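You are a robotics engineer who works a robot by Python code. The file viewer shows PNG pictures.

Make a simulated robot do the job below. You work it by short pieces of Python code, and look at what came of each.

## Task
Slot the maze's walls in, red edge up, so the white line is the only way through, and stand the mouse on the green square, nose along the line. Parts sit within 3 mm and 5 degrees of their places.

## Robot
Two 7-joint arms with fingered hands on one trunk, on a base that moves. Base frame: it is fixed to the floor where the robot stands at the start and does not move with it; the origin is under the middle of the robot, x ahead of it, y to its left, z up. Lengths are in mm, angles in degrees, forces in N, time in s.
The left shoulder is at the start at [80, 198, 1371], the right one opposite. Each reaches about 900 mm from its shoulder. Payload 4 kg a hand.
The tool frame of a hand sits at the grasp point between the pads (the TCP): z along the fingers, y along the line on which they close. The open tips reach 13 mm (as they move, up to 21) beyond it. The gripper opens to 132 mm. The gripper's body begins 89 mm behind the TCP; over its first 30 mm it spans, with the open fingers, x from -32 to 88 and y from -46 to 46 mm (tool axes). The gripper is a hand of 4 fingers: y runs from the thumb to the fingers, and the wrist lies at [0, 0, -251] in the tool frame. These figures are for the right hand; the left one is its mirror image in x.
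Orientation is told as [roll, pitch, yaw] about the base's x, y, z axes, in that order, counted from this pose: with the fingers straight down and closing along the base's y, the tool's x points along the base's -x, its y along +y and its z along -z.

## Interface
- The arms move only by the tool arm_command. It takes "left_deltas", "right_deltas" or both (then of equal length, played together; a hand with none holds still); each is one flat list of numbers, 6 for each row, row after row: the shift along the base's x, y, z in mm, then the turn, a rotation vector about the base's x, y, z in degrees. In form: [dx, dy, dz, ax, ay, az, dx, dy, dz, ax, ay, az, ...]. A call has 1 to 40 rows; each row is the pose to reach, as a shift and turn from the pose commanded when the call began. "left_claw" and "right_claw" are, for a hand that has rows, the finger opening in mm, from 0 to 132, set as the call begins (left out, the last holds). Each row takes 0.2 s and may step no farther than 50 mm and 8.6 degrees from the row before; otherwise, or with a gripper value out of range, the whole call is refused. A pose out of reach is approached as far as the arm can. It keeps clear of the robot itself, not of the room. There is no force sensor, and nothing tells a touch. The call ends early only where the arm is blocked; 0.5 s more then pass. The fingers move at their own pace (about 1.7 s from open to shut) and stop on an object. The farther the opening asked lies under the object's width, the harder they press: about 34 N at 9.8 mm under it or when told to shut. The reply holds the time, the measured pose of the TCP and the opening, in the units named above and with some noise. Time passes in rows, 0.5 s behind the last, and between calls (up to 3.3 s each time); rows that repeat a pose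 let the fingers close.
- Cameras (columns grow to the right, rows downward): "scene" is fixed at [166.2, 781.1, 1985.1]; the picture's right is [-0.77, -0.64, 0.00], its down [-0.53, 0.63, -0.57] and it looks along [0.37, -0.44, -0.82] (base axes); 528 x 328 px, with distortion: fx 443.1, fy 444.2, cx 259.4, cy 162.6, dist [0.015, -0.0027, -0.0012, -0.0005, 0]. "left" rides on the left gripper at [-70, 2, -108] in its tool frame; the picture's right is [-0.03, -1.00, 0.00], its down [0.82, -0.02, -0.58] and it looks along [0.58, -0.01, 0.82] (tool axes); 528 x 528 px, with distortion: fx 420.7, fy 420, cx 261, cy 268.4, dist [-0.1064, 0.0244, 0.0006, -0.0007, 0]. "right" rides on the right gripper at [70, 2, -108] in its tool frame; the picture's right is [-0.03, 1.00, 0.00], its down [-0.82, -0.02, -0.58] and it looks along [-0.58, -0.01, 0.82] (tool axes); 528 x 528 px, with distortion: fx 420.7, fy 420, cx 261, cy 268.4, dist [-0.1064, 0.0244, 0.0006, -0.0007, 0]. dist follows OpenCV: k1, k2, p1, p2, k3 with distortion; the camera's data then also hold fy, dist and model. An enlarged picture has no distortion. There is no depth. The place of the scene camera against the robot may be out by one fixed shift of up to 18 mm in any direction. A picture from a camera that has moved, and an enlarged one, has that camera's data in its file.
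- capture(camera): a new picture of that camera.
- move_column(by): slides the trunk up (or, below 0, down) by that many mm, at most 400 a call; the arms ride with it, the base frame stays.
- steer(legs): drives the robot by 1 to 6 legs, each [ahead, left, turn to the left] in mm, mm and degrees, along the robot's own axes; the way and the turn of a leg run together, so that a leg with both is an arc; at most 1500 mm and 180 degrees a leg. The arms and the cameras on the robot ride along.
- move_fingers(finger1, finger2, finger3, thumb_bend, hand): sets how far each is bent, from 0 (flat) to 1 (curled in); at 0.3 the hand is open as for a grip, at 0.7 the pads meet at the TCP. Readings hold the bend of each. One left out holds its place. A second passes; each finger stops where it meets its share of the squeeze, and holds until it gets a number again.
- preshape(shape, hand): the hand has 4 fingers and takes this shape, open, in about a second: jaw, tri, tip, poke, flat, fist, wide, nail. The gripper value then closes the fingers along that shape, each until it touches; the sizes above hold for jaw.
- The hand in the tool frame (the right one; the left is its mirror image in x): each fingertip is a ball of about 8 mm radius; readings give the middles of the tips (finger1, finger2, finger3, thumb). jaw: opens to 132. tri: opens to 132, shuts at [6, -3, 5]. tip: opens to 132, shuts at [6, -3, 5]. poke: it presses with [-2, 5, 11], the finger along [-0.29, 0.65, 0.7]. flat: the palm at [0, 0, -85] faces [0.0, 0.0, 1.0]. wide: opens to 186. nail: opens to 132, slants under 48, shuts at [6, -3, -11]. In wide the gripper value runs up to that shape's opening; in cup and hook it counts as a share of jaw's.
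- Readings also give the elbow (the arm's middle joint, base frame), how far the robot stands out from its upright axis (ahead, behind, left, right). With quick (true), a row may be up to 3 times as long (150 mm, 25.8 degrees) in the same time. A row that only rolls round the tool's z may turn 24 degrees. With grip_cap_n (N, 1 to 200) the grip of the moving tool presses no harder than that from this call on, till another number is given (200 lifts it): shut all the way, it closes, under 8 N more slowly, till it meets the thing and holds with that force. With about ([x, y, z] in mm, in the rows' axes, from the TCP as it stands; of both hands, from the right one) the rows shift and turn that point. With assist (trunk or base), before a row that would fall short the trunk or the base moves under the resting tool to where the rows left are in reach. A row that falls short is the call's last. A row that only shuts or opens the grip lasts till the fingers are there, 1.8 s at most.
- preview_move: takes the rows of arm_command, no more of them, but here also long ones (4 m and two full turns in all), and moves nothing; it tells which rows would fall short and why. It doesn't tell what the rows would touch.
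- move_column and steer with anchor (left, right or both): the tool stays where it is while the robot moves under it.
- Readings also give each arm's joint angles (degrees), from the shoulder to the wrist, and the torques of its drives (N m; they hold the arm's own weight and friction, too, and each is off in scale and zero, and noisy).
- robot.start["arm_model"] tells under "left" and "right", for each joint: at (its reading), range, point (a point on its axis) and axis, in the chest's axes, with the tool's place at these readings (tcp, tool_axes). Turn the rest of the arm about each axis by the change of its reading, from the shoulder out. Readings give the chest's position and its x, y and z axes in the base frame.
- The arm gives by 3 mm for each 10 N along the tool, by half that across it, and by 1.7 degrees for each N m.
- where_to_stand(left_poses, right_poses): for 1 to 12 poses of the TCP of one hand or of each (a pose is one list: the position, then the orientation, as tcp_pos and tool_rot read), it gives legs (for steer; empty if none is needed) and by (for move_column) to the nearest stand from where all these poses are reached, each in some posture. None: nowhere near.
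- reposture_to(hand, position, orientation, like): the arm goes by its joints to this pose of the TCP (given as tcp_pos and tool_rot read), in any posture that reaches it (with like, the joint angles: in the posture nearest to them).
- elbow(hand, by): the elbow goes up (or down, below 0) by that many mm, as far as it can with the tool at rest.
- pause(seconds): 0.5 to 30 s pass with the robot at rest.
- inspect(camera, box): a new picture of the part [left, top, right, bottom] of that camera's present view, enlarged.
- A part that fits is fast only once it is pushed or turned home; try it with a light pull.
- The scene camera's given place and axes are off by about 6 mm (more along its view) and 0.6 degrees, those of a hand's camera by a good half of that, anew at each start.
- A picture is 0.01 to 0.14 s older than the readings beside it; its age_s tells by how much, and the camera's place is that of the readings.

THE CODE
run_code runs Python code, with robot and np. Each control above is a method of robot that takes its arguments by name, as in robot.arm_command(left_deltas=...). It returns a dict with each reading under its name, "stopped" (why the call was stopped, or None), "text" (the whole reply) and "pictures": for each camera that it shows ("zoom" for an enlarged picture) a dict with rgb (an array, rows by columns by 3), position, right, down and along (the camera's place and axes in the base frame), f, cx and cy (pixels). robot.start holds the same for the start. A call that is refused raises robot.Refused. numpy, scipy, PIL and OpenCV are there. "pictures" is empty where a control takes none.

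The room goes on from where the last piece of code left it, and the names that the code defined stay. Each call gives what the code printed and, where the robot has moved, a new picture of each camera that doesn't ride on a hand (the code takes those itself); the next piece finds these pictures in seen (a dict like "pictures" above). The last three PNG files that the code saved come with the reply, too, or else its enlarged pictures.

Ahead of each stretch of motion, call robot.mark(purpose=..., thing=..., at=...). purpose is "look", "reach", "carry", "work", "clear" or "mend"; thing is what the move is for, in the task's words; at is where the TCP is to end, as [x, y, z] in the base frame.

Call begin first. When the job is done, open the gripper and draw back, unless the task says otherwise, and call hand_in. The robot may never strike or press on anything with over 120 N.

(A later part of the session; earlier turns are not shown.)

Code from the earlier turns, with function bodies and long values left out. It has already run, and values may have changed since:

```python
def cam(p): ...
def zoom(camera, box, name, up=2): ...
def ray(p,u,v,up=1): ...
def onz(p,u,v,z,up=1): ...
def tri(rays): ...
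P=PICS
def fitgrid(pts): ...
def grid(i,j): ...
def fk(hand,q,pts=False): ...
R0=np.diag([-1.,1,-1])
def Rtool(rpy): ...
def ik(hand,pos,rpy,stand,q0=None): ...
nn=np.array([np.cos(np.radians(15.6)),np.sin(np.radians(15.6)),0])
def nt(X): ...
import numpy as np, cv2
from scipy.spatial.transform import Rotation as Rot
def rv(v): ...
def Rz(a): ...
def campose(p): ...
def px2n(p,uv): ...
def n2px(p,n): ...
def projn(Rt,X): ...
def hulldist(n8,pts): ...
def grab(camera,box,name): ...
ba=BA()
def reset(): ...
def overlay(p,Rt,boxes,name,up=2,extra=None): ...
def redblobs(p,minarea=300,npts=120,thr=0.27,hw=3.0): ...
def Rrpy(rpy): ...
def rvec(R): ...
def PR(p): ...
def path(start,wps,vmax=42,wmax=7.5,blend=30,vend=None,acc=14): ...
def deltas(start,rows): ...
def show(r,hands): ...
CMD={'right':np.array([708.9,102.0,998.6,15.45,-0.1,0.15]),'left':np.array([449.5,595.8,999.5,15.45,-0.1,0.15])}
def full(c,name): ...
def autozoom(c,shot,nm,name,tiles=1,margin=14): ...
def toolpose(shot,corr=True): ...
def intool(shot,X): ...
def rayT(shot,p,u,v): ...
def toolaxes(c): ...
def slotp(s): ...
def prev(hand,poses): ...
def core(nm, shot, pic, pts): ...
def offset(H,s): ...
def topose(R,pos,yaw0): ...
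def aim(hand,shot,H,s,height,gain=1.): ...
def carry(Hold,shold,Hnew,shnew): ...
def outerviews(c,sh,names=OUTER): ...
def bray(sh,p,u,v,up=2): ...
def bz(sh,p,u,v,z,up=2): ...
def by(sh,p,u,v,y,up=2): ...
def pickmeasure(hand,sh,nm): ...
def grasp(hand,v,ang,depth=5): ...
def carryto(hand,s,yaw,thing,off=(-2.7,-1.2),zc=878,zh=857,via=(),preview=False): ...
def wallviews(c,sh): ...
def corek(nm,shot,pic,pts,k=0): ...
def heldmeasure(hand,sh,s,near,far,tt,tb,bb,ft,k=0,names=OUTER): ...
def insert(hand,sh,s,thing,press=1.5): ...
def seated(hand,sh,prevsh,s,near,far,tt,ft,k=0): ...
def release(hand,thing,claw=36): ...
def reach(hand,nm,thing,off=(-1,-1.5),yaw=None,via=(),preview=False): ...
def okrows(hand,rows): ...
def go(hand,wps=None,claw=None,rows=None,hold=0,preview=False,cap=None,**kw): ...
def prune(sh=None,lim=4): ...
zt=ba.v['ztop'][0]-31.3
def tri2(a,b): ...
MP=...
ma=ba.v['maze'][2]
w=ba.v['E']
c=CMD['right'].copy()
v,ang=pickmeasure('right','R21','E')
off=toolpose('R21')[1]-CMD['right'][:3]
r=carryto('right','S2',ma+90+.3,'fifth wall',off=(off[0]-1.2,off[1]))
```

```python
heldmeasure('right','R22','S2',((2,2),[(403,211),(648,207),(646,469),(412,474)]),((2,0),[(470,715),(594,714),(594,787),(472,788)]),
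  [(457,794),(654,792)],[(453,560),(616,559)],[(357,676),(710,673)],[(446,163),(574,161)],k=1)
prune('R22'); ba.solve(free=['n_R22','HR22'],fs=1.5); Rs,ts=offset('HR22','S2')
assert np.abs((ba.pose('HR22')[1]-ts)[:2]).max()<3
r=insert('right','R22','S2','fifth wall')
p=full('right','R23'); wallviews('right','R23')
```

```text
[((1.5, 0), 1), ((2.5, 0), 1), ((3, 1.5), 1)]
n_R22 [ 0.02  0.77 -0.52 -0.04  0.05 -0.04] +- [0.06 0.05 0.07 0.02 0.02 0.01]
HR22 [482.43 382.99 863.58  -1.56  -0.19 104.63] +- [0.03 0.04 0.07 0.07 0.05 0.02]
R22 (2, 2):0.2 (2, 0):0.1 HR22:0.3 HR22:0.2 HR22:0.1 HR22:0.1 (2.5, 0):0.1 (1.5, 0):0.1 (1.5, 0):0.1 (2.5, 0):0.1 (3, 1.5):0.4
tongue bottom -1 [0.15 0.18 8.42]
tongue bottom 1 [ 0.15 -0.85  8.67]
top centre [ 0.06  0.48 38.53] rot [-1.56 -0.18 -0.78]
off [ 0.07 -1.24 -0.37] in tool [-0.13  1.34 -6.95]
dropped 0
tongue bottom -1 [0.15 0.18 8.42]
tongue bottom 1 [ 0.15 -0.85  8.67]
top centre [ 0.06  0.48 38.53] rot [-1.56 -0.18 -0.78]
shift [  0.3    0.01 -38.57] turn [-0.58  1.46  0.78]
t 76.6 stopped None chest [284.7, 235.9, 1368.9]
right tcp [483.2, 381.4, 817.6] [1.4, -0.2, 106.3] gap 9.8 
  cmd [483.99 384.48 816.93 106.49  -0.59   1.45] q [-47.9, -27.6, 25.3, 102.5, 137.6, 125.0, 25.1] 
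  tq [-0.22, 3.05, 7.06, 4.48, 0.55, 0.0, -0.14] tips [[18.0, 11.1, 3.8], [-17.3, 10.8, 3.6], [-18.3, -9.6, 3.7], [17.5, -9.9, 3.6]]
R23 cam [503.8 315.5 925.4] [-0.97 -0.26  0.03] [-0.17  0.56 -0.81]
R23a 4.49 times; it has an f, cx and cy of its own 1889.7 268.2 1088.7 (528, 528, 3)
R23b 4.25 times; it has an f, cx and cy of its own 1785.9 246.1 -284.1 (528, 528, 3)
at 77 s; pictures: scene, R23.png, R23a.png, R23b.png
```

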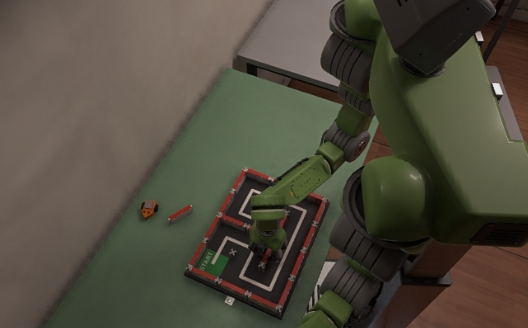

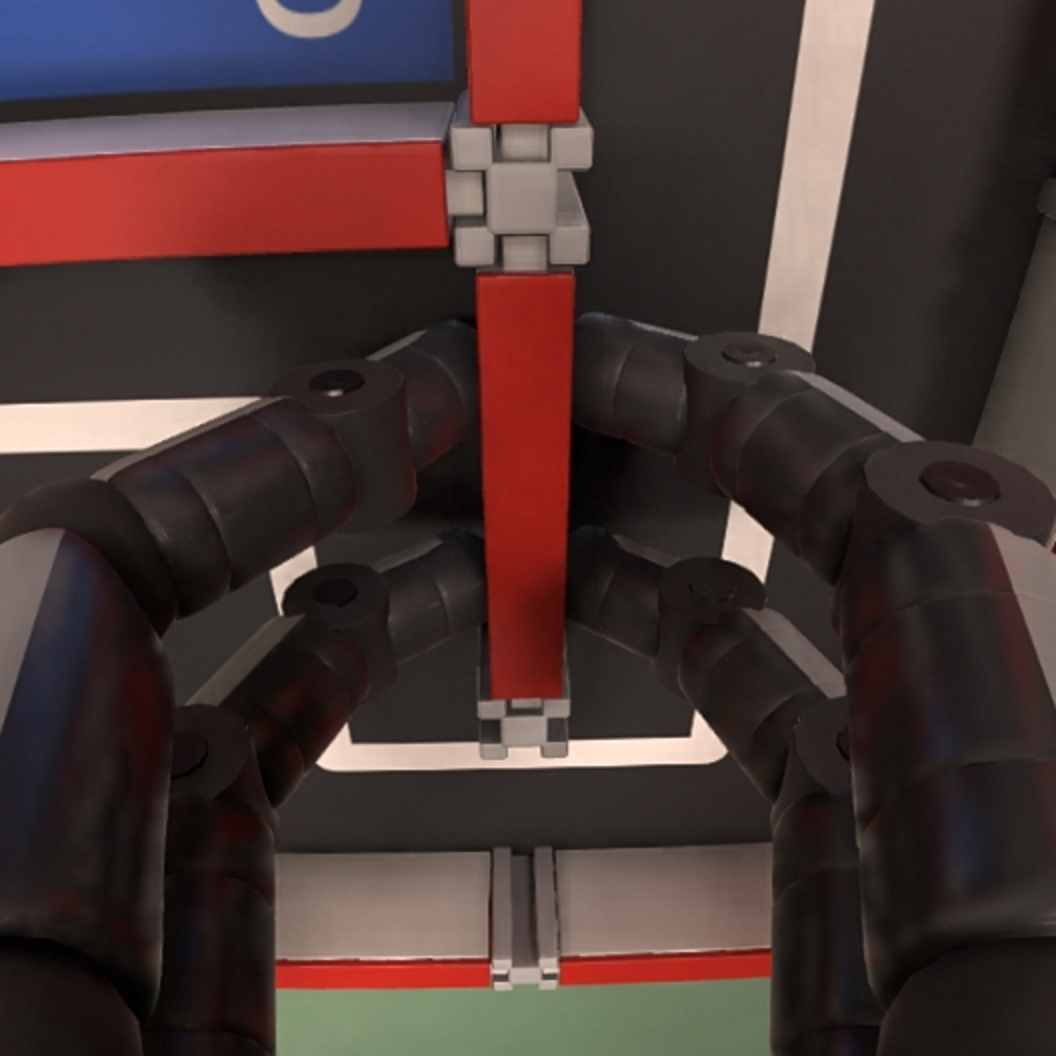

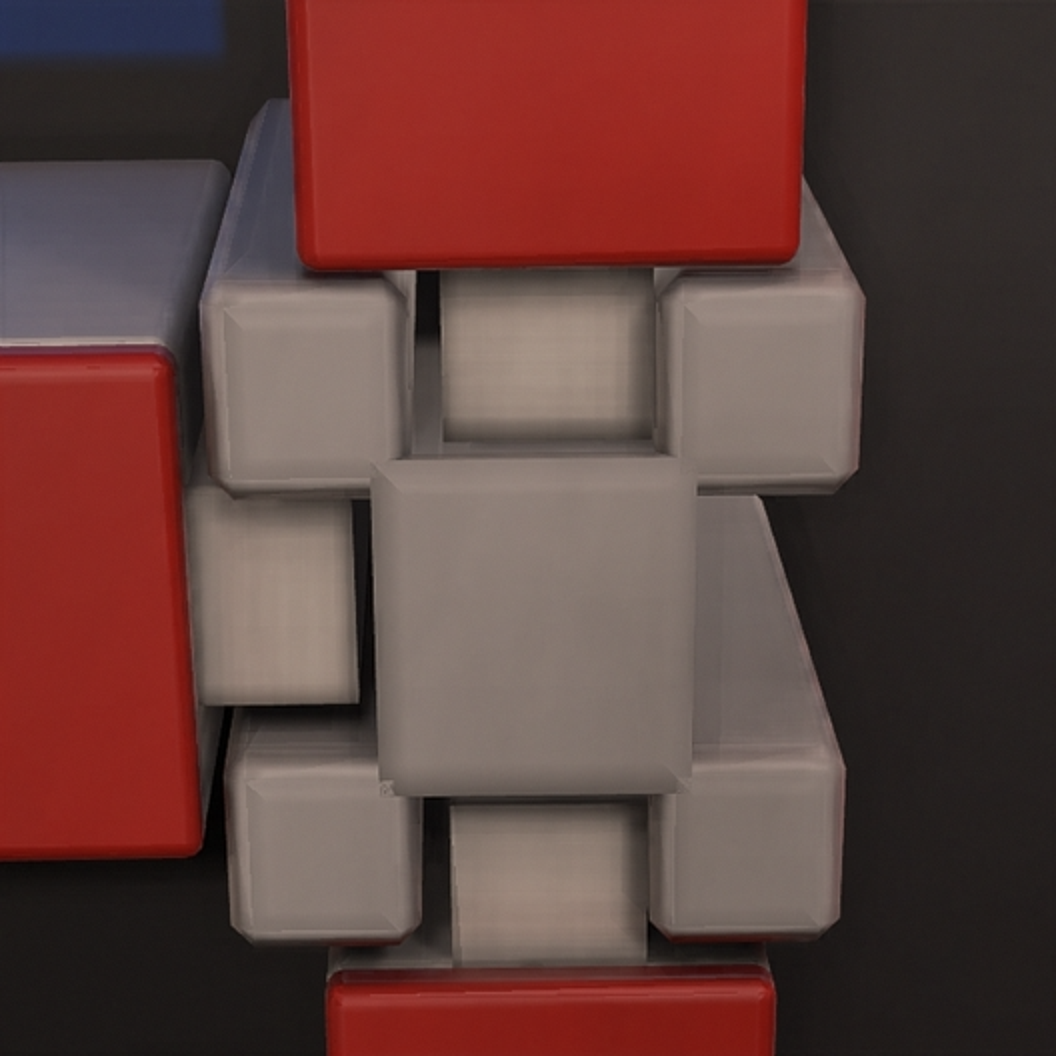

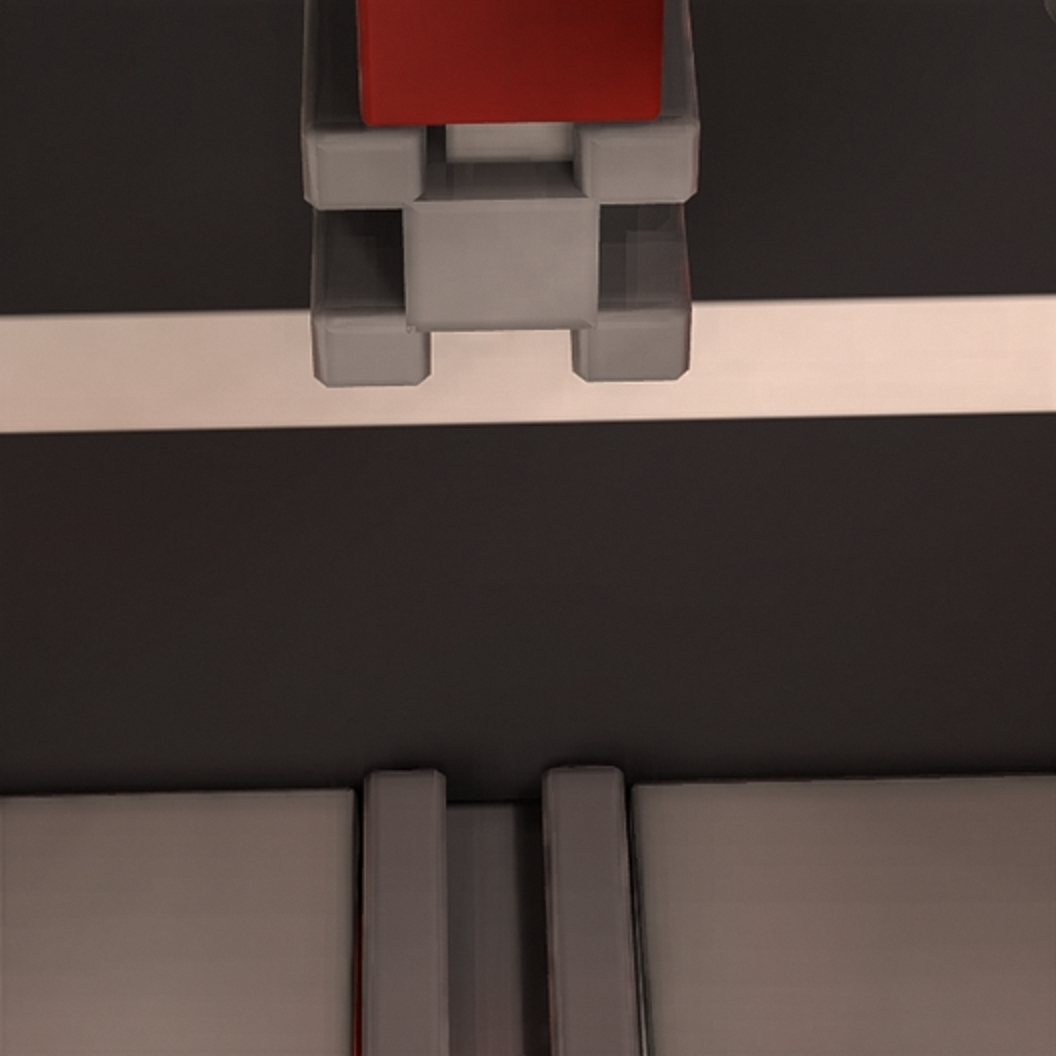

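```python
h=seated('right','R23','R22','S2',((2,2),[(371,464),(698,457),(691,793),(381,797)]),((2,1),[(402,203),(599,197),(597,326),(407,332)]),[(451,805),(647,801)],[(446,164),(574,162)],k=1)
assert abs(h)<1
release('right','fifth wall'); r=reach('right','F','sixth wall',off=(.4,-1.3))
p=full('right','R24'); v,ang=pickmeasure('right','R24','F')
```

```text
n_R23 [0.47 0.18 0.19 0.02 0.02 0.02] +- [0.17 0.12 0.21 0.09 0.1  0.02]
HR23 [482.5  383.12 825.21  -0.1   -0.07 105.44] +- [0.03 0.07 0.16 0.53 0.13 0.03]
R23 (2, 2):0.2 (2, 1):0.3 HR23:0.5 HR23:0.4 HR23:0.1 HR23:0.1
tongue bottom -1 [  0.21   0.31 -29.88]
tongue bottom 1 [  0.21   0.35 -29.79]
top centre [0.17 0.38 0.16] rot [-0.1  -0.07  0.03]
off [-0.41 -1.25  1.06] in tool [-0.24  1.27 -7.19]
t 78.0 stopped None chest [285.1, 235.9, 1370.0]
right tcp [483.3, 382.4, 815.8] [1.5, -0.3, 106.5] gap 36.9 
  cmd [483.99 384.48 816.93 106.49  -0.59   1.45] q [-47.9, -27.7, 25.0, 102.5, 138.0, 124.5, 25.4] 
  tq [0.25, 3.28, 7.55, 6.2, 0.08, 0.03, 0.04] tips [[18.2, 26.8, 5.3], [-18.0, 25.8, 4.4], [-17.8, -26.7, 4.9], [18.1, -26.3, 4.4]]
t 80.8 stopped None chest [287.1, 236.9, 1368.4]
right tcp [768.9, 451.7, 842.3] [0.1, -0.1, 75.7] gap 36.8 
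  cmd [768.94 452.33 842.97  75.66   0.     0.  ] q [-9.8, 6.8, 22.8, 71.0, 136.2, 125.1, 17.4] 
  tq [0.45, 11.9, 11.02, 6.71, 0.17, -0.16, 0.01] tips [[18.2, 26.8, 5.3], [-18.0, 25.8, 4.4], [-17.8, -26.7, 4.9], [18.1, -26.3, 4.4]]
R24 cam [750.8 382.8 952. ] [-0.96  0.27  0.  ] [ 0.15  0.56 -0.82]
n_R24 [-0.98  0.68 -1.71 -0.02  0.05 -0.  ] +- [0.23 0.19 0.21 0.09 0.1  0.05]
F [769.89 453.22  75.67] +- [0.02 0.05 0.05]
R24 F:0.1 F:0.1
wall in tool [-2.31 -0.89 29.42] angle 0.041839720296757914 off [-0.35 -1.2  -0.58]
at 81 s; pictures: scene, R24.png
```

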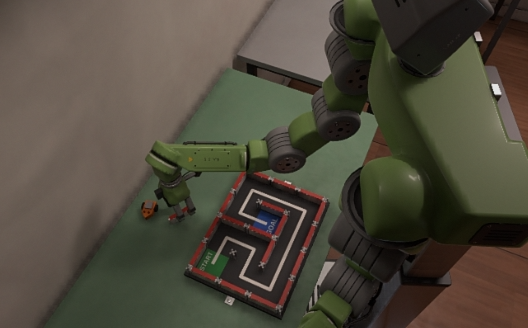

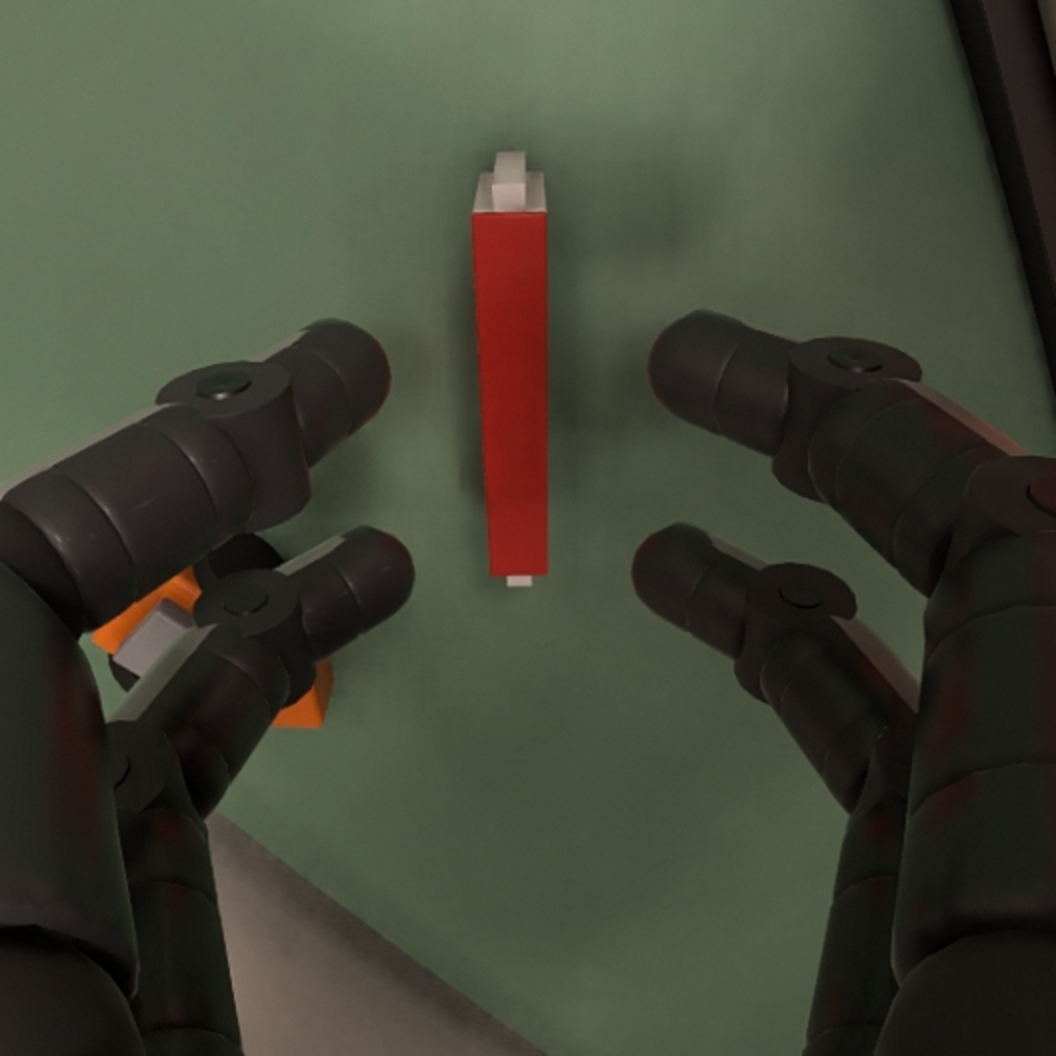

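```python
r=grasp('right',v,ang,depth=5.5)
assert 5<r['right_finger_gap']<14
r=carryto('right','S1',ma+90+.5,'sixth wall',off=(-.6,-1.2))
p=full('right','R25'); wallviews('right','R25')
```

```text
t 82.1 stopped None chest [287.6, 237.2, 1368.4]
right tcp [770.8, 454.1, 808.4] [0.1, -0.1, 75.8] gap 28.3 
  cmd [770.4  454.85 808.05  75.62   0.     0.  ] q [-10.0, 9.4, 17.7, 67.7, 141.4, 116.1, 22.7] 
  tq [0.75, 11.8, 10.69, 6.58, -0.02, -0.03, -0.08] tips [[17.6, 22.0, 4.7], [-17.6, 21.7, 4.6], [-18.5, -22.6, 4.6], [17.7, -22.4, 5.4]]
t 83.4 stopped None chest [287.4, 237.1, 1368.4]
right tcp [770.5, 453.4, 807.5] [0.1, -0.1, 75.8] gap 7.9 
  cmd [770.4  454.85 808.05  75.62   0.     0.  ] q [-9.9, 9.3, 17.7, 67.7, 141.4, 116.1, 22.6] 
  tq [0.24, 12.72, 10.84, 6.28, 0.07, -0.12, 0.04] tips [[17.8, 11.2, 3.7], [-18.5, 11.1, 5.1], [-17.6, -9.5, 3.9], [18.7, -9.7, 5.1]]
t 86.0 stopped None chest [286.7, 237.0, 1368.4]
right tcp [547.0, 494.5, 854.8] [0.0, -0.2, 105.9] gap 8.5 
  cmd [546.36 494.93 857.   105.91   0.     0.  ] q [-40.7, -8.4, 29.6, 84.4, 130.8, 133.5, 12.6] 
  tq [0.6, 8.51, 10.01, 6.63, 0.1, -0.15, -0.03] tips [[17.8, 11.2, 3.7], [-17.6, 11.1, 4.3], [-17.6, -9.5, 3.9], [18.5, -9.2, 4.0]]
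R25 cam [564.  425.3 963. ] [-0.97 -0.25  0.  ] [-0.15  0.56 -0.81]
R25a 4.49 times; it has an f, cx and cy of its own 1889.7 268.2 1088.7 (528, 528, 3)
R25b 4.25 times; it has an f, cx and cy of its own 1785.9 246.1 -284.1 (528, 528, 3)
at 86 s; pictures: scene, R25.png, R25a.png, R25b.png
```

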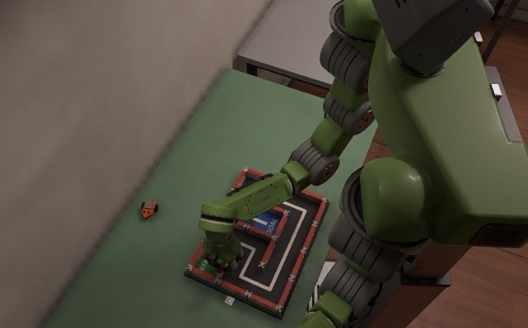

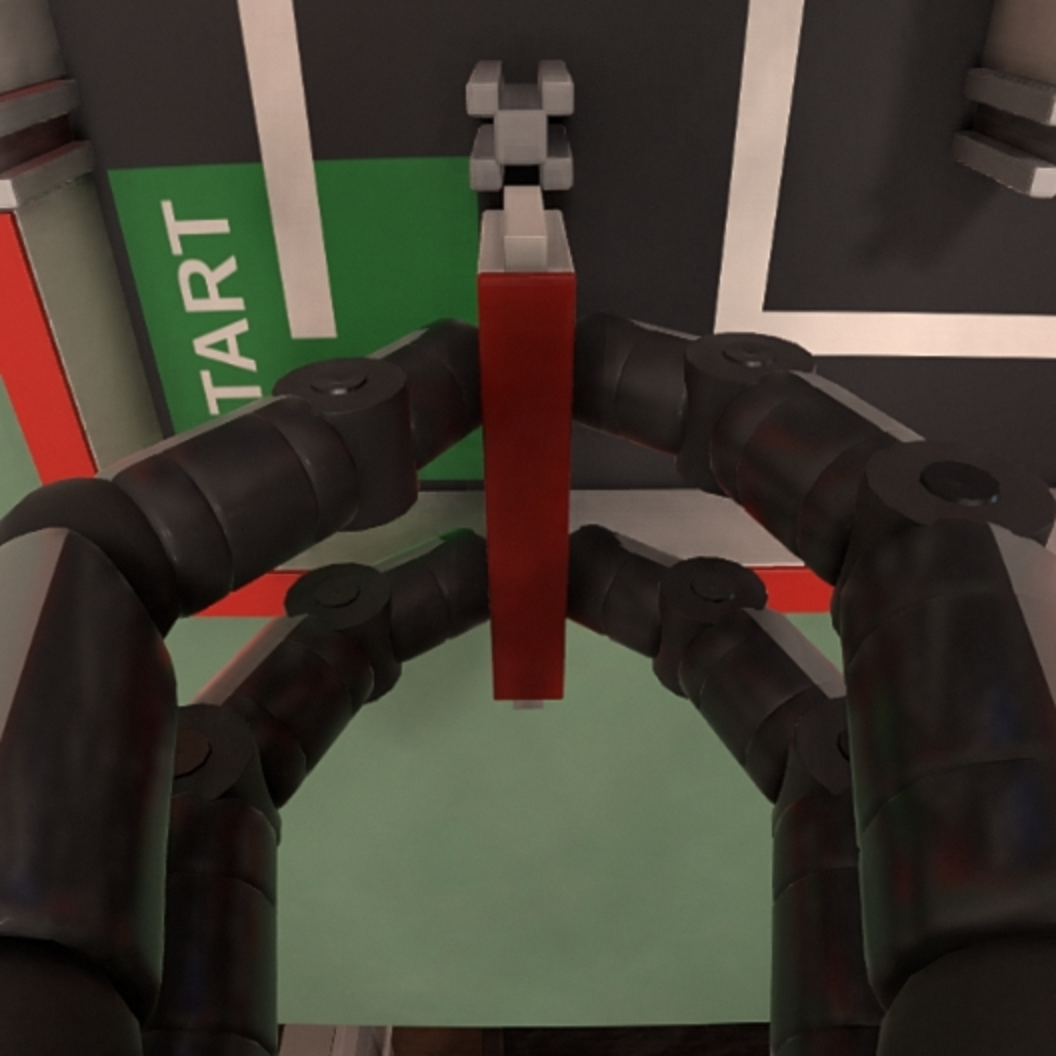

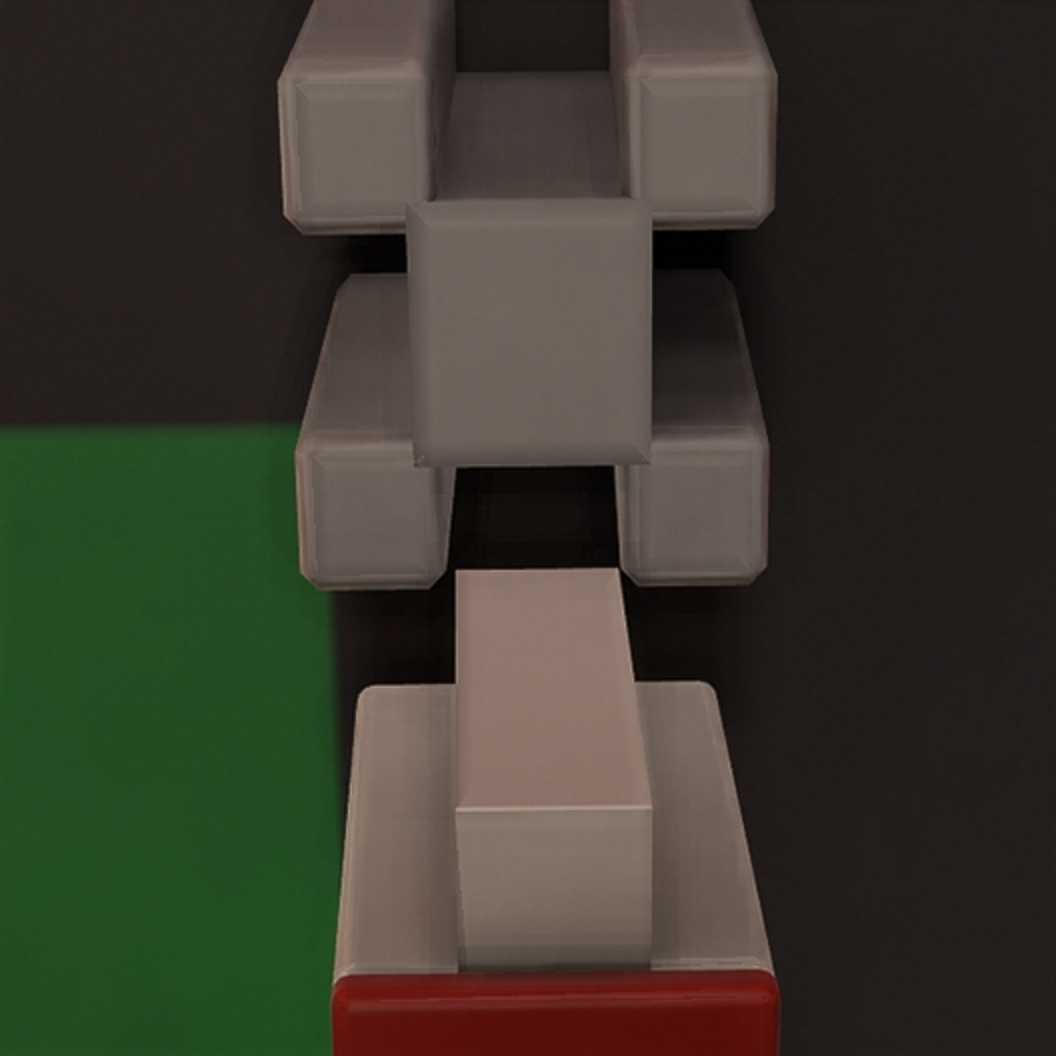

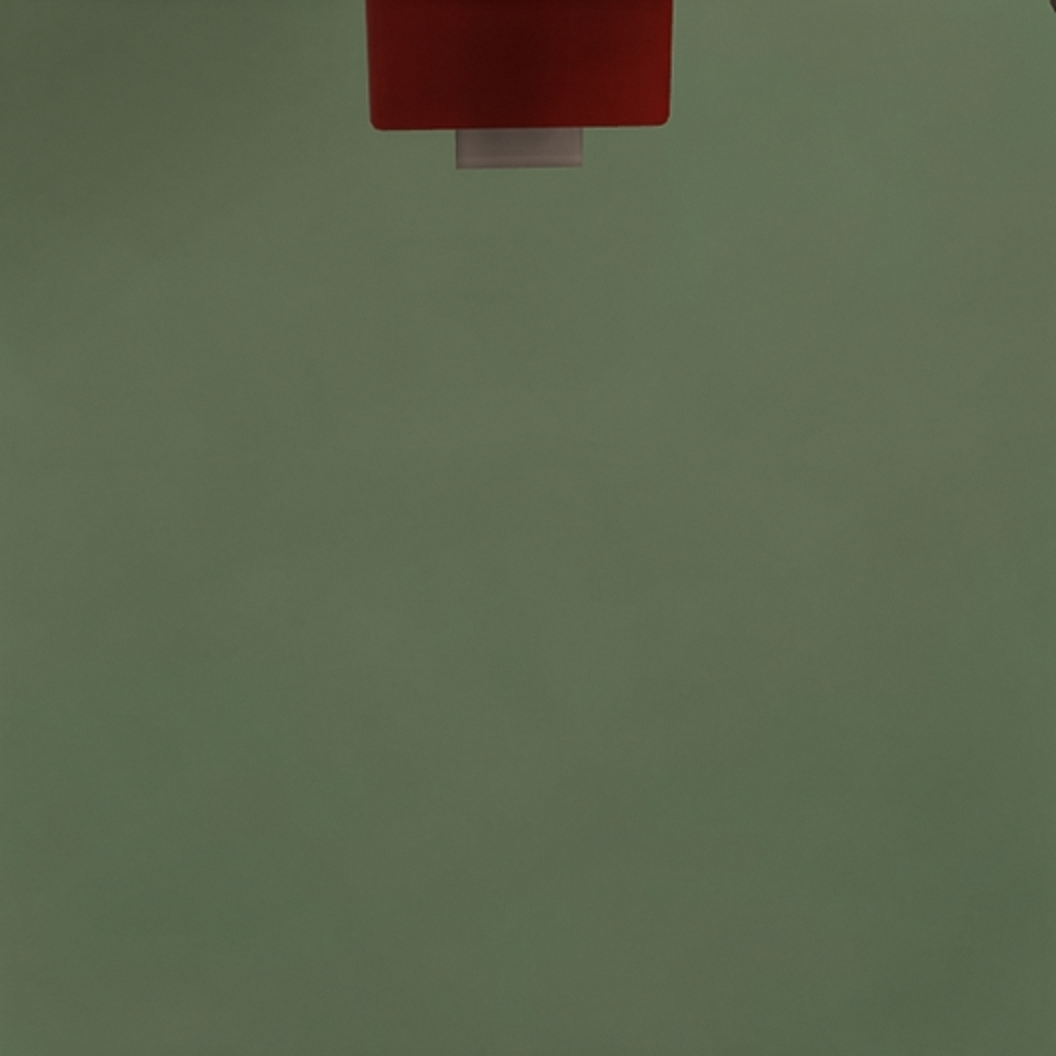

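```python
heldmeasure('right','R25','S1',((1,1),[(405,203),(653,199),(650,464),(414,467)]),None,
  [(456,807),(653,805)],[(455,571),(619,568)],[(359,687),(713,681)],[(456,169),(583,166)],k=1)
prune('R25',2.5); ba.solve(free=['n_R25','HR25'],fs=1.5); ba.report(keys=['n_R25','HR25'],shots=['R25']); Rs,ts=offset('HR25','S1')
zoom('right',[45,65,245,265],'R25g');
```

```text
[((0.5, 0), 1), ((1.5, 0), 1), ((0, 0.5), 1)]
n_R25 [ 0.15  0.93  0.34 -0.04  0.05 -0.03] +- [0.09 0.11 0.12 0.05 0.02 0.03]
HR25 [545.05 494.28 862.61  -1.08  -0.16 105.17] +- [0.03 0.04 0.09 0.07 0.07 0.03]
R25 (1, 1):0.2 HR25:0.6 HR25:0.3 HR25:0.2 HR25:0.1 (0.5, 0):0.8 (1.5, 0):0.5 (0, 0.5):0.2
tongue bottom -1 [0.8  0.13 7.46]
tongue bottom 1 [ 0.8  -0.18  7.68]
top centre [ 0.72  0.54 37.57] rot [-1.08 -0.16 -0.24]
off [ 0.22 -0.65 -1.49] in tool [-0.43  1.49 -7.1 ]
dropped 0
n_R25 [ 0.15  0.93  0.34 -0.04  0.05 -0.03] +- [0.09 0.11 0.12 0.05 0.02 0.03]
HR25 [545.05 494.28 862.61  -1.08  -0.16 105.17] +- [0.03 0.04 0.09 0.07 0.07 0.03]
R25 (1, 1):0.2 HR25:0.6 HR25:0.3 HR25:0.2 HR25:0.1 (0.5, 0):0.8 (1.5, 0):0.5 (0, 0.5):0.2
tongue bottom -1 [0.8  0.13 7.46]
tongue bottom 1 [ 0.8  -0.18  7.68]
top centre [ 0.72  0.54 37.57] rot [-1.08 -0.16 -0.24]
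R25g 2.50 times; it has an f, cx and cy of its own 1050.1 567.8 536.4 (528, 528, 3)
at 86 s; pictures: R25g.png
```

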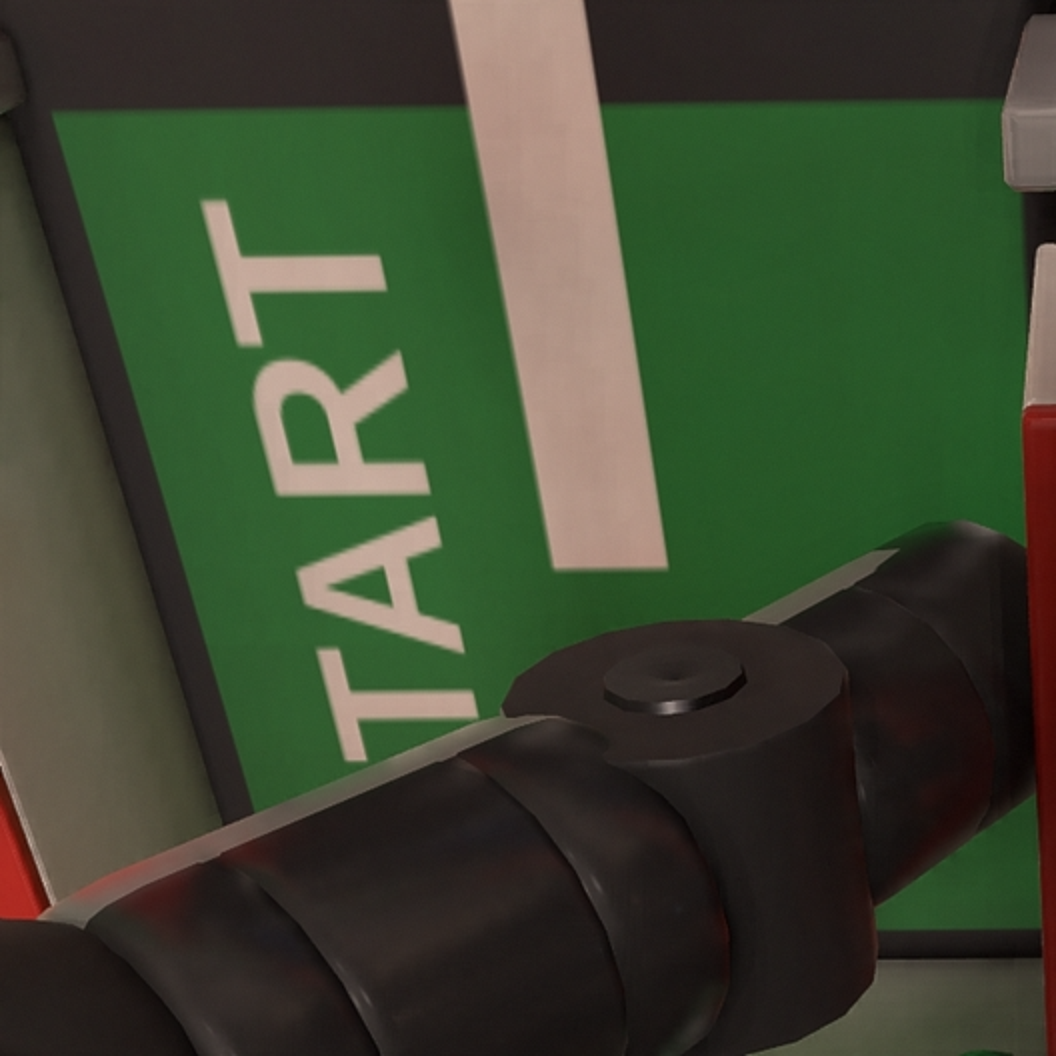

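```python
zf=ba.v['maze'][3]-31.3
for u,v_ in [(554,569),(668,569),(51,111),(990,99),(950,930)]: print(Rz(ma-90).T@(bz('R25',P['R25g'],u,v_,zf)-slotp('ST')))
r=insert('right','R25','S1','sixth wall')
p=full('right','R26'); wallviews('right','R26')
```

```text
[  0.32   4.46 -31.3 ]
[  0.22  -5.15 -31.3 ]
[ 36.42  35.68 -31.3 ]
[ 36.43 -34.2  -31.3 ]
[-35.67 -26.63 -31.3 ]
shift [  0.59  -0.6  -37.59] turn [-0.44  1.    0.24]
t 88.3 stopped None chest [285.1, 236.0, 1370.0]
right tcp [547.2, 493.1, 817.2] [1.0, -0.2, 106.2] gap 8.4 
  cmd [546.95 494.34 817.91 106.15  -0.44   1.  ] q [-40.0, -6.1, 23.8, 82.0, 137.5, 124.4, 17.6] 
  tq [-0.12, 8.53, 8.55, 5.54, 0.08, -0.12, 0.04] tips [[17.8, 11.2, 3.7], [-17.6, 11.1, 4.3], [-17.6, -9.5, 3.9], [19.1, -8.6, 4.4]]
R26 cam [567.8 425.9 926.4] [-0.97 -0.25  0.02] [-0.16  0.56 -0.81]
R26a 4.49 times; it has an f, cx and cy of its own 1889.7 268.2 1088.7 (528, 528, 3)
R26b 4.25 times; it has an f, cx and cy of its own 1785.9 246.1 -284.1 (528, 528, 3)
at 88 s; pictures: scene, R26.png, R26a.png, R26b.png
```

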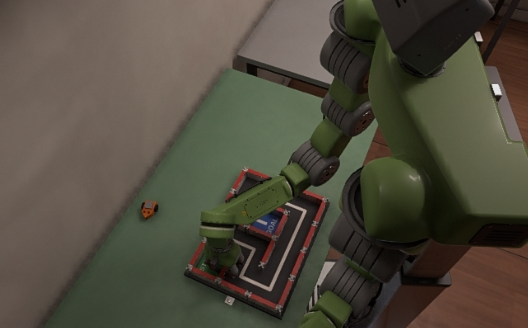

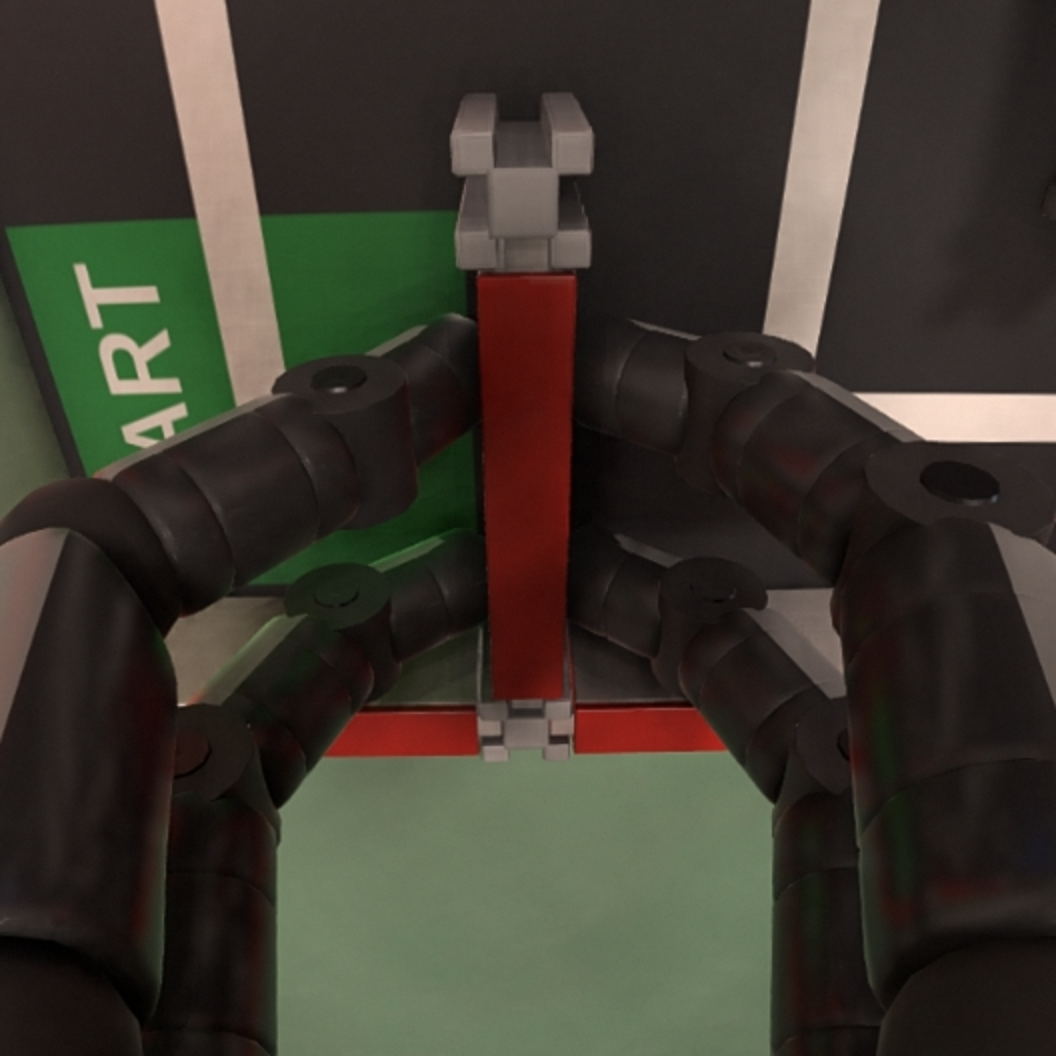

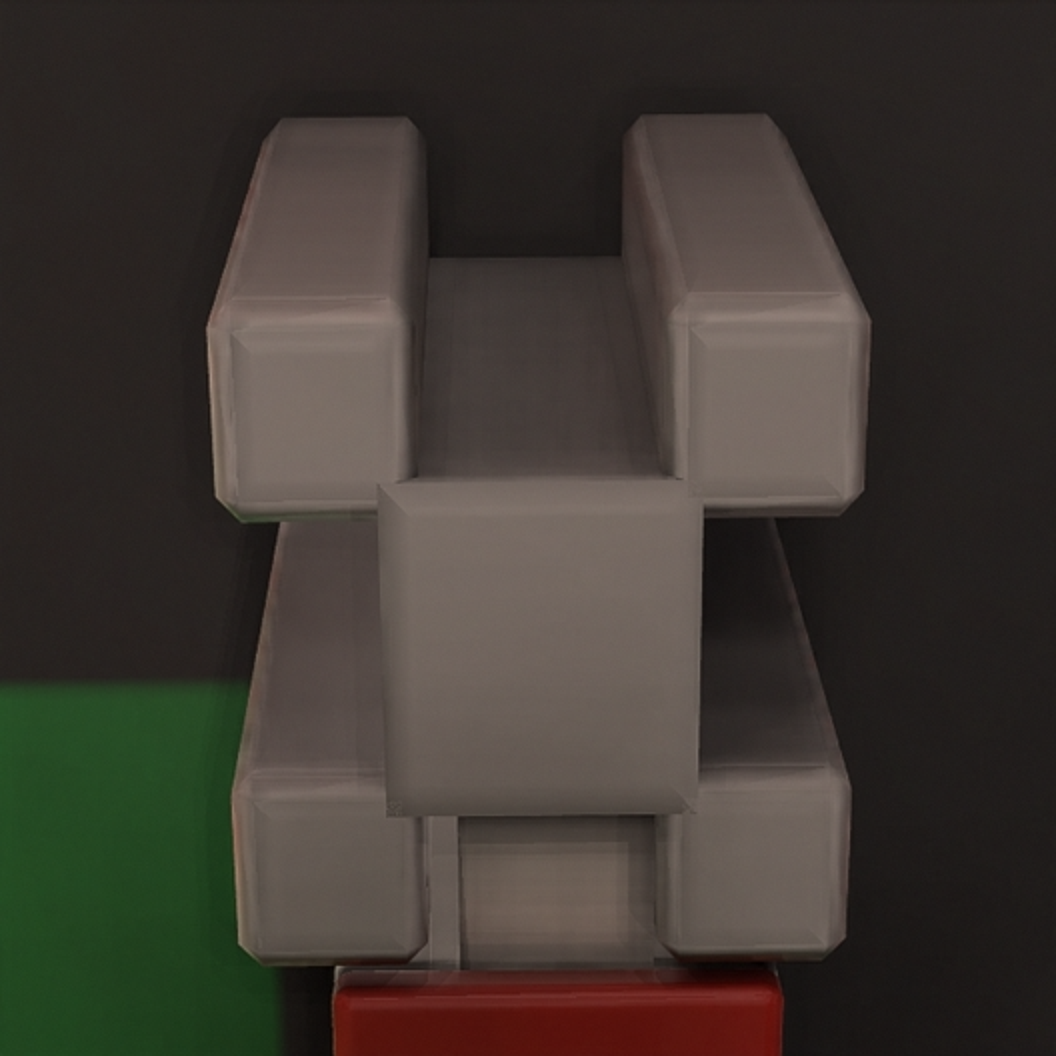

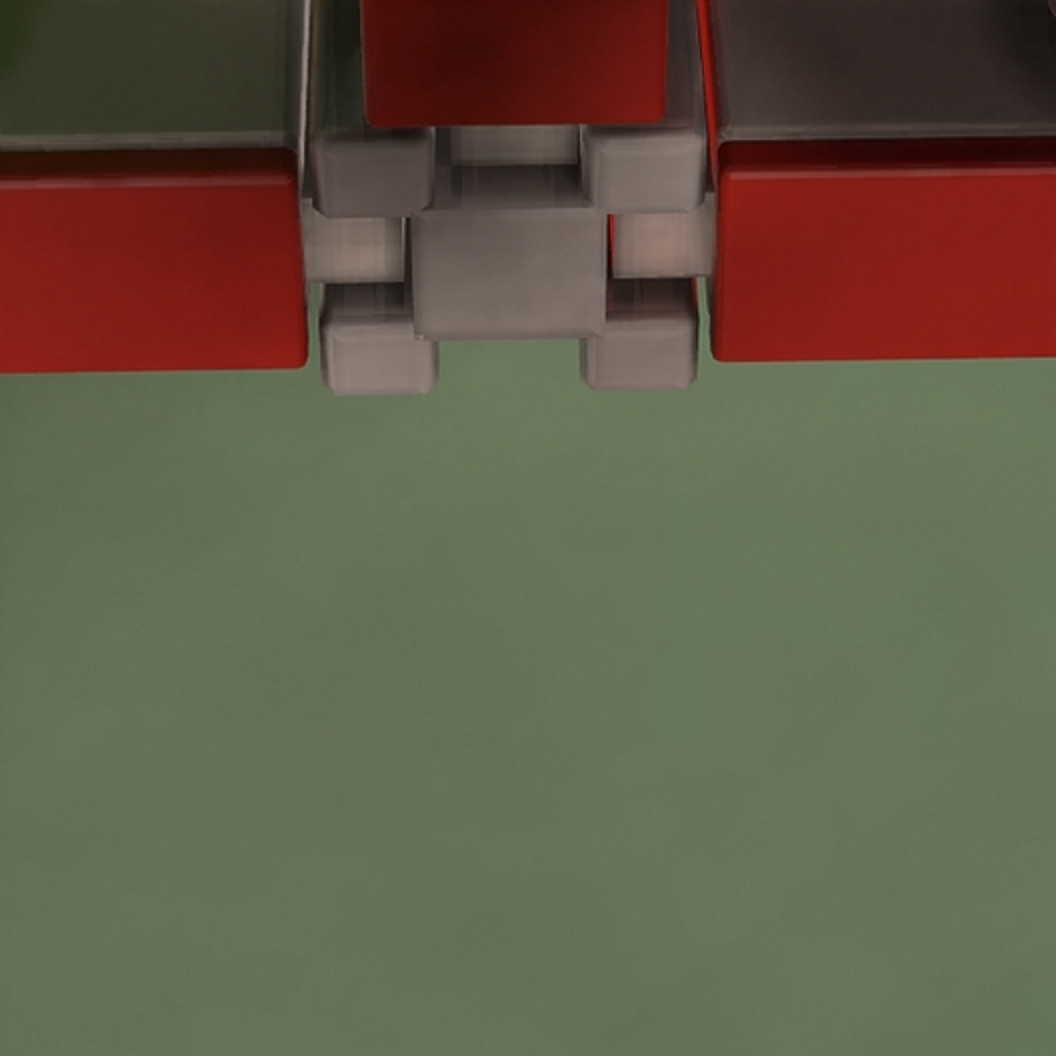

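```python
h=seated('right','R26','R25','S1',((1,1),[(378,484),(704,480),(697,813),(387,817)]),((1,0),[(411,212),(607,208),(605,336),(414,340)]),[(458,817),(656,815)],[(451,166),(579,164)],k=1)
M19={'nose top':(748,928),'shoulder L top':(905,742),'rear L top':(667,376),'rear R top':(165,450),'box rear L':(592,535),'box front L':(735,750),'box front R':(415,798),'box rear R':(261,581),'eye L':(752,841),'eye R':(545,871),'wheel L ctr':(903,402)}
MX={}
for k,(a,b) in MP.items():
    rs=[bray('sc',P['mo'],*a),bray('R14',P['R14m'],*b)]+([bray('R19',P['R19m'],*M19[k])] if k in M19 else [])
    X,e=tri([(o,d/np.linalg.norm(d)) for o,d in rs]); MX[k]=X; print(k,X,np.round(e,1))
hd=MX['nose top']-(MX['rear L top']+MX['rear R top'])/2; mh=np.degrees(np.arctan2(hd[1],hd[0])); print('heading',mh)
mo0=(MX['rear L top']+MX['rear R top'])/2; mo0[2]=zt; mo0-=Rz(mh)@np.array([.6,0,0])
for k,X in MX.items(): print(k,Rz(mh).T@(X-mo0))
print('body bottom rear corners',[Rz(mh).T@(bz('R19',P['R19m'],u,v_,zt+3.5)-mo0) for u,v_ in[(233,207),(718,128)]])
TILT=6
def mouse_tcp(origin,heading,h=19.5,xg=21.7):
    ax=Rz(heading)[:,0]; R=rv(-TILT*ax)@Rz(heading-90)
    pos=origin+ax*xg+np.array([0,0,h-5])-(R@R0)[:,2]*5
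    return topose(R,pos,heading-90)
g=mouse_tcp(mo0,mh); print(g,(PR(g)@R0).T, nt(g[:3]), nt(g[:3]-251*(PR(g)@R0)[:,2]))
```

```text
n_R26 [-1.31 -0.1  -0.72  0.02  0.05  0.09] +- [0.17 0.12 0.21 0.09 0.1  0.02]
HR26 [545.49 493.61 825.28   0.35   0.34 105.3 ] +- [0.03 0.07 0.16 0.61 0.14 0.03]
R26 (1, 1):0.2 (1, 0):0.2 HR26:0.3 HR26:0.3 HR26:0.2 HR26:0.4
tongue bottom -1 [ -0.23   0.55 -29.54]
tongue bottom 1 [ -0.23   0.41 -30.  ]
top centre [-0.05  0.3   0.23] rot [ 0.35  0.34 -0.11]
off [-0.09 -0.84  0.07] in tool [-0.53  1.42 -7.28]
nose top [843.86 530.4  802.27] [0.5 0.3 0.5]
nose bot [843.12 530.82 785.94] [0. 0.]
shoulder L top [838.15 507.72 802.4 ] [0.5 0.9 0.6]
shoulder L bot [837.52 508.09 785.47] [0.1 0.1]
rear L top [858.5  472.99 802.51] [0.3 0.4 0.2]
rear R top [886.03 488.31 802.69] [0.3 0.2 0.2]
box rear L [860.21 480.03 808.89] [0.7 0.2 0.6]
box front L [848.75 500.35 808.63] [0.7 0.5 0.4]
box front R [867.16 510.96 808.71] [0.5 0.5 0.3]
box rear R [878.6  490.62 808.83] [0.4 0.4 0.3]
eye L [846.   513.07 806.71] [0.5 0.4 0.3]
eye R [858.14 519.87 806.76] [0.6 0.3 0.3]
wheel L ctr [843.61 484.46 793.45] [0.3 0.2 0.1]
heading 119.71778982119278
nose top [57.89  0.   20.6 ]
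nose bot [58.62  0.43  4.27]
shoulder L top [41.02 16.21 20.72]
shoulder L bot [41.65 16.57  3.8 ]
rear L top [ 0.77 15.75 20.84]
rear R top [  0.43 -15.75  21.02]
box rear L [ 6.04 10.77 27.22]
box front L [29.37 10.65 26.96]
box front R [ 29.45 -10.59  27.04]
box rear R [  6.12 -10.44  27.15]
eye L [41.77  6.74 25.04]
eye R [41.66 -7.17 25.09]
wheel L ctr [18.11 23.   11.77]
body bottom rear corners [array([  0.04, -16.33,   3.5 ]), array([ 0.13, 15.9 ,  3.5 ])]
[861.35 498.72 801.15  29.72   2.97  -5.21] [[-0.86 -0.49 -0.1 ]
 [-0.5   0.87 -0.  ]
 [ 0.09  0.05 -0.99]] [963.74 248.71 801.15] [ 938.29  242.31 1050.77]
at 88 s; pictures: none, as the robot has not moved
```

```python
DELTA=30; HD=ma+270; axn=Rz(HD)[:,0]
STc=slotp('ST').copy(); STc[2]=zf
gp=mouse_tcp(STc+axn*(DELTA-29.4),HD); print('set down',gp)
def pushrows(c,total,half,thetas=(6,13,20,25,28,28,28,28,28),fr=(0.02,.08,.2,.38,.56,.73,.87,.96,1)):
    A=toolaxes(c); piv=c[:3]+A@np.array([0,half,5]); rows=[]
    for th,f in zip(thetas,fr):
        dR=rv(A[:,0]*th)
        if (dR@(c[:3]-piv))[2]<(c[:3]-piv)[2]: dR=dR.T
        rows.append(topose(dR@PR(c),piv-axn*total*f+dR@(c[:3]-piv),c[3]))
    return rows
pr_=pushrows(gp,DELTA+3.8,33)
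def cell(X): return Rz(HD).T@(X-STc)
def dwall(q): return np.hypot(max(-51-q[0],0,q[0]+39),max(q[2]-31.3,0))
for q in [gp]+pr_:
    A=toolaxes(q); o=[]
    for x,angd in((18,40),(-18,42)):
        b=np.array([x,-33,5.]); seg=[b+s_*np.array([0,-np.sin(np.radians(angd)),-np.cos(np.radians(angd))]) for s_ in np.linspace(0,35,15)]
        o.append((np.round(cell(q[:3]+A@b),1).tolist(),round(min(dwall(cell(q[:3]+A@s_)) for s_ in seg)-8,1)))
    print(o,'front',cell(q[:3]+A@np.array([18,33,5])),cell(q[:3]+A@np.array([-18,33,5])))
c=CMD['right']; up=lambda q,z: np.r_[q[:2],z,q[3:]]
mid=(up(g,872)+up(gp,872))/2
seq=[up(c,872),np.r_[g[:2]-80*nn[:2],868,g[3:]],up(g,841),g,up(g,868),mid,up(gp,868),gp]+pr_+[up(pr_[-1],900)]
print(robot.preview_move(right_deltas=deltas(c,seq))['text'])
q0=[-10,30,10,40,145,110,60]
for q in (g,gp,pr_[-1]):
    e_=Rot.from_matrix(PR(q)).as_euler('xyz',degrees=True); q0[6]=45-(q[3]-37)+20; print(ik('right',q[:3],e_,(286,237,37.2,1369),q0=q0))
```

```text
set down [595.57 484.33 813.22 195.41  -1.59   5.78]
[([-10.7, 17.9, 12.6], np.float64(1.6)), ([-10.7, -17.9, 16.4], np.float64(3.0))] front [55.3  17.9  12.62] [ 55.3  -17.9   16.38]
[([-11.0, 18.6, 19.5], np.float64(8.5)), ([-11.0, -17.2, 23.2], np.float64(9.9))] front [54.62 17.9  12.62] [ 54.62 -17.9   16.38]
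[([-11.7, 19.5, 27.4], np.float64(14.5)), ([-11.7, -16.3, 31.1], np.float64(15.8))] front [52.6  17.9  12.62] [ 52.6  -17.9   16.38]
[([-13.5, 20.3, 35.1], np.float64(17.3)), ([-13.5, -15.5, 38.8], np.float64(18.5))] front [48.54 17.9  12.62] [ 48.54 -17.9   16.38]
[([-17.4, 20.8, 40.4], np.float64(15.5)), ([-17.4, -15.0, 44.1], np.float64(17.2))] front [42.46 17.9  12.62] [ 42.46 -17.9   16.38]
[([-21.9, 21.1, 43.4], np.float64(13.0)), ([-21.9, -14.7, 47.2], np.float64(15.3))] front [36.37 17.9  12.62] [ 36.37 -17.9   16.38]
[([-27.6, 21.1, 43.4], np.float64(8.6)), ([-27.6, -14.7, 47.2], np.float64(11.5))] front [30.63 17.9  12.62] [ 30.63 -17.9   16.38]
[([-32.4, 21.1, 43.4], np.float64(5.8)), ([-32.4, -14.7, 47.2], np.float64(9.2))] front [25.89 17.9  12.62] [ 25.89 -17.9   16.38]
[([-35.4, 21.1, 43.4], np.float64(4.7)), ([-35.4, -14.7, 47.2], np.float64(8.3))] front [22.85 17.9  12.62] [ 22.85 -17.9   16.38]
[([-36.8, 21.1, 43.4], np.float64(4.3)), ([-36.8, -14.7, 47.2], np.float64(8.1))] front [21.5  17.9  12.62] [ 21.5  -17.9   16.38]
right hand would fall short: row 12, 13, 14, 15, 16, 17, 18 (row 12: joint 5 at its end (1 is at the shoulder); short by 4.0 mm and 4.0 degrees; another posture of the arm reaches the last pose; with assist the robot looks for a place from which the rows are in reach)
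right fingertips at the last pose, as now bent (base frame): [[609.0, 506.0, 888.0], [574.0, 497.0, 892.0], [570.0, 515.0, 902.0], [606.0, 524.0, 898.0]]
(array([ -6.92,  28.86,  10.  ,  46.  , 149.98,  94.67,  76.12]), np.float64(2.8729782239217213e-05))
(array([-30.14,  -2.72,  24.37,  75.88, 140.08, 126.44, -82.02]), np.float64(0.0001016739759115647))
(array([-23.8 ,   5.36, -12.15, 109.81, 164.  , 108.39, -75.53]), np.float64(19.76755313211331))
at 88 s; pictures: scene
```

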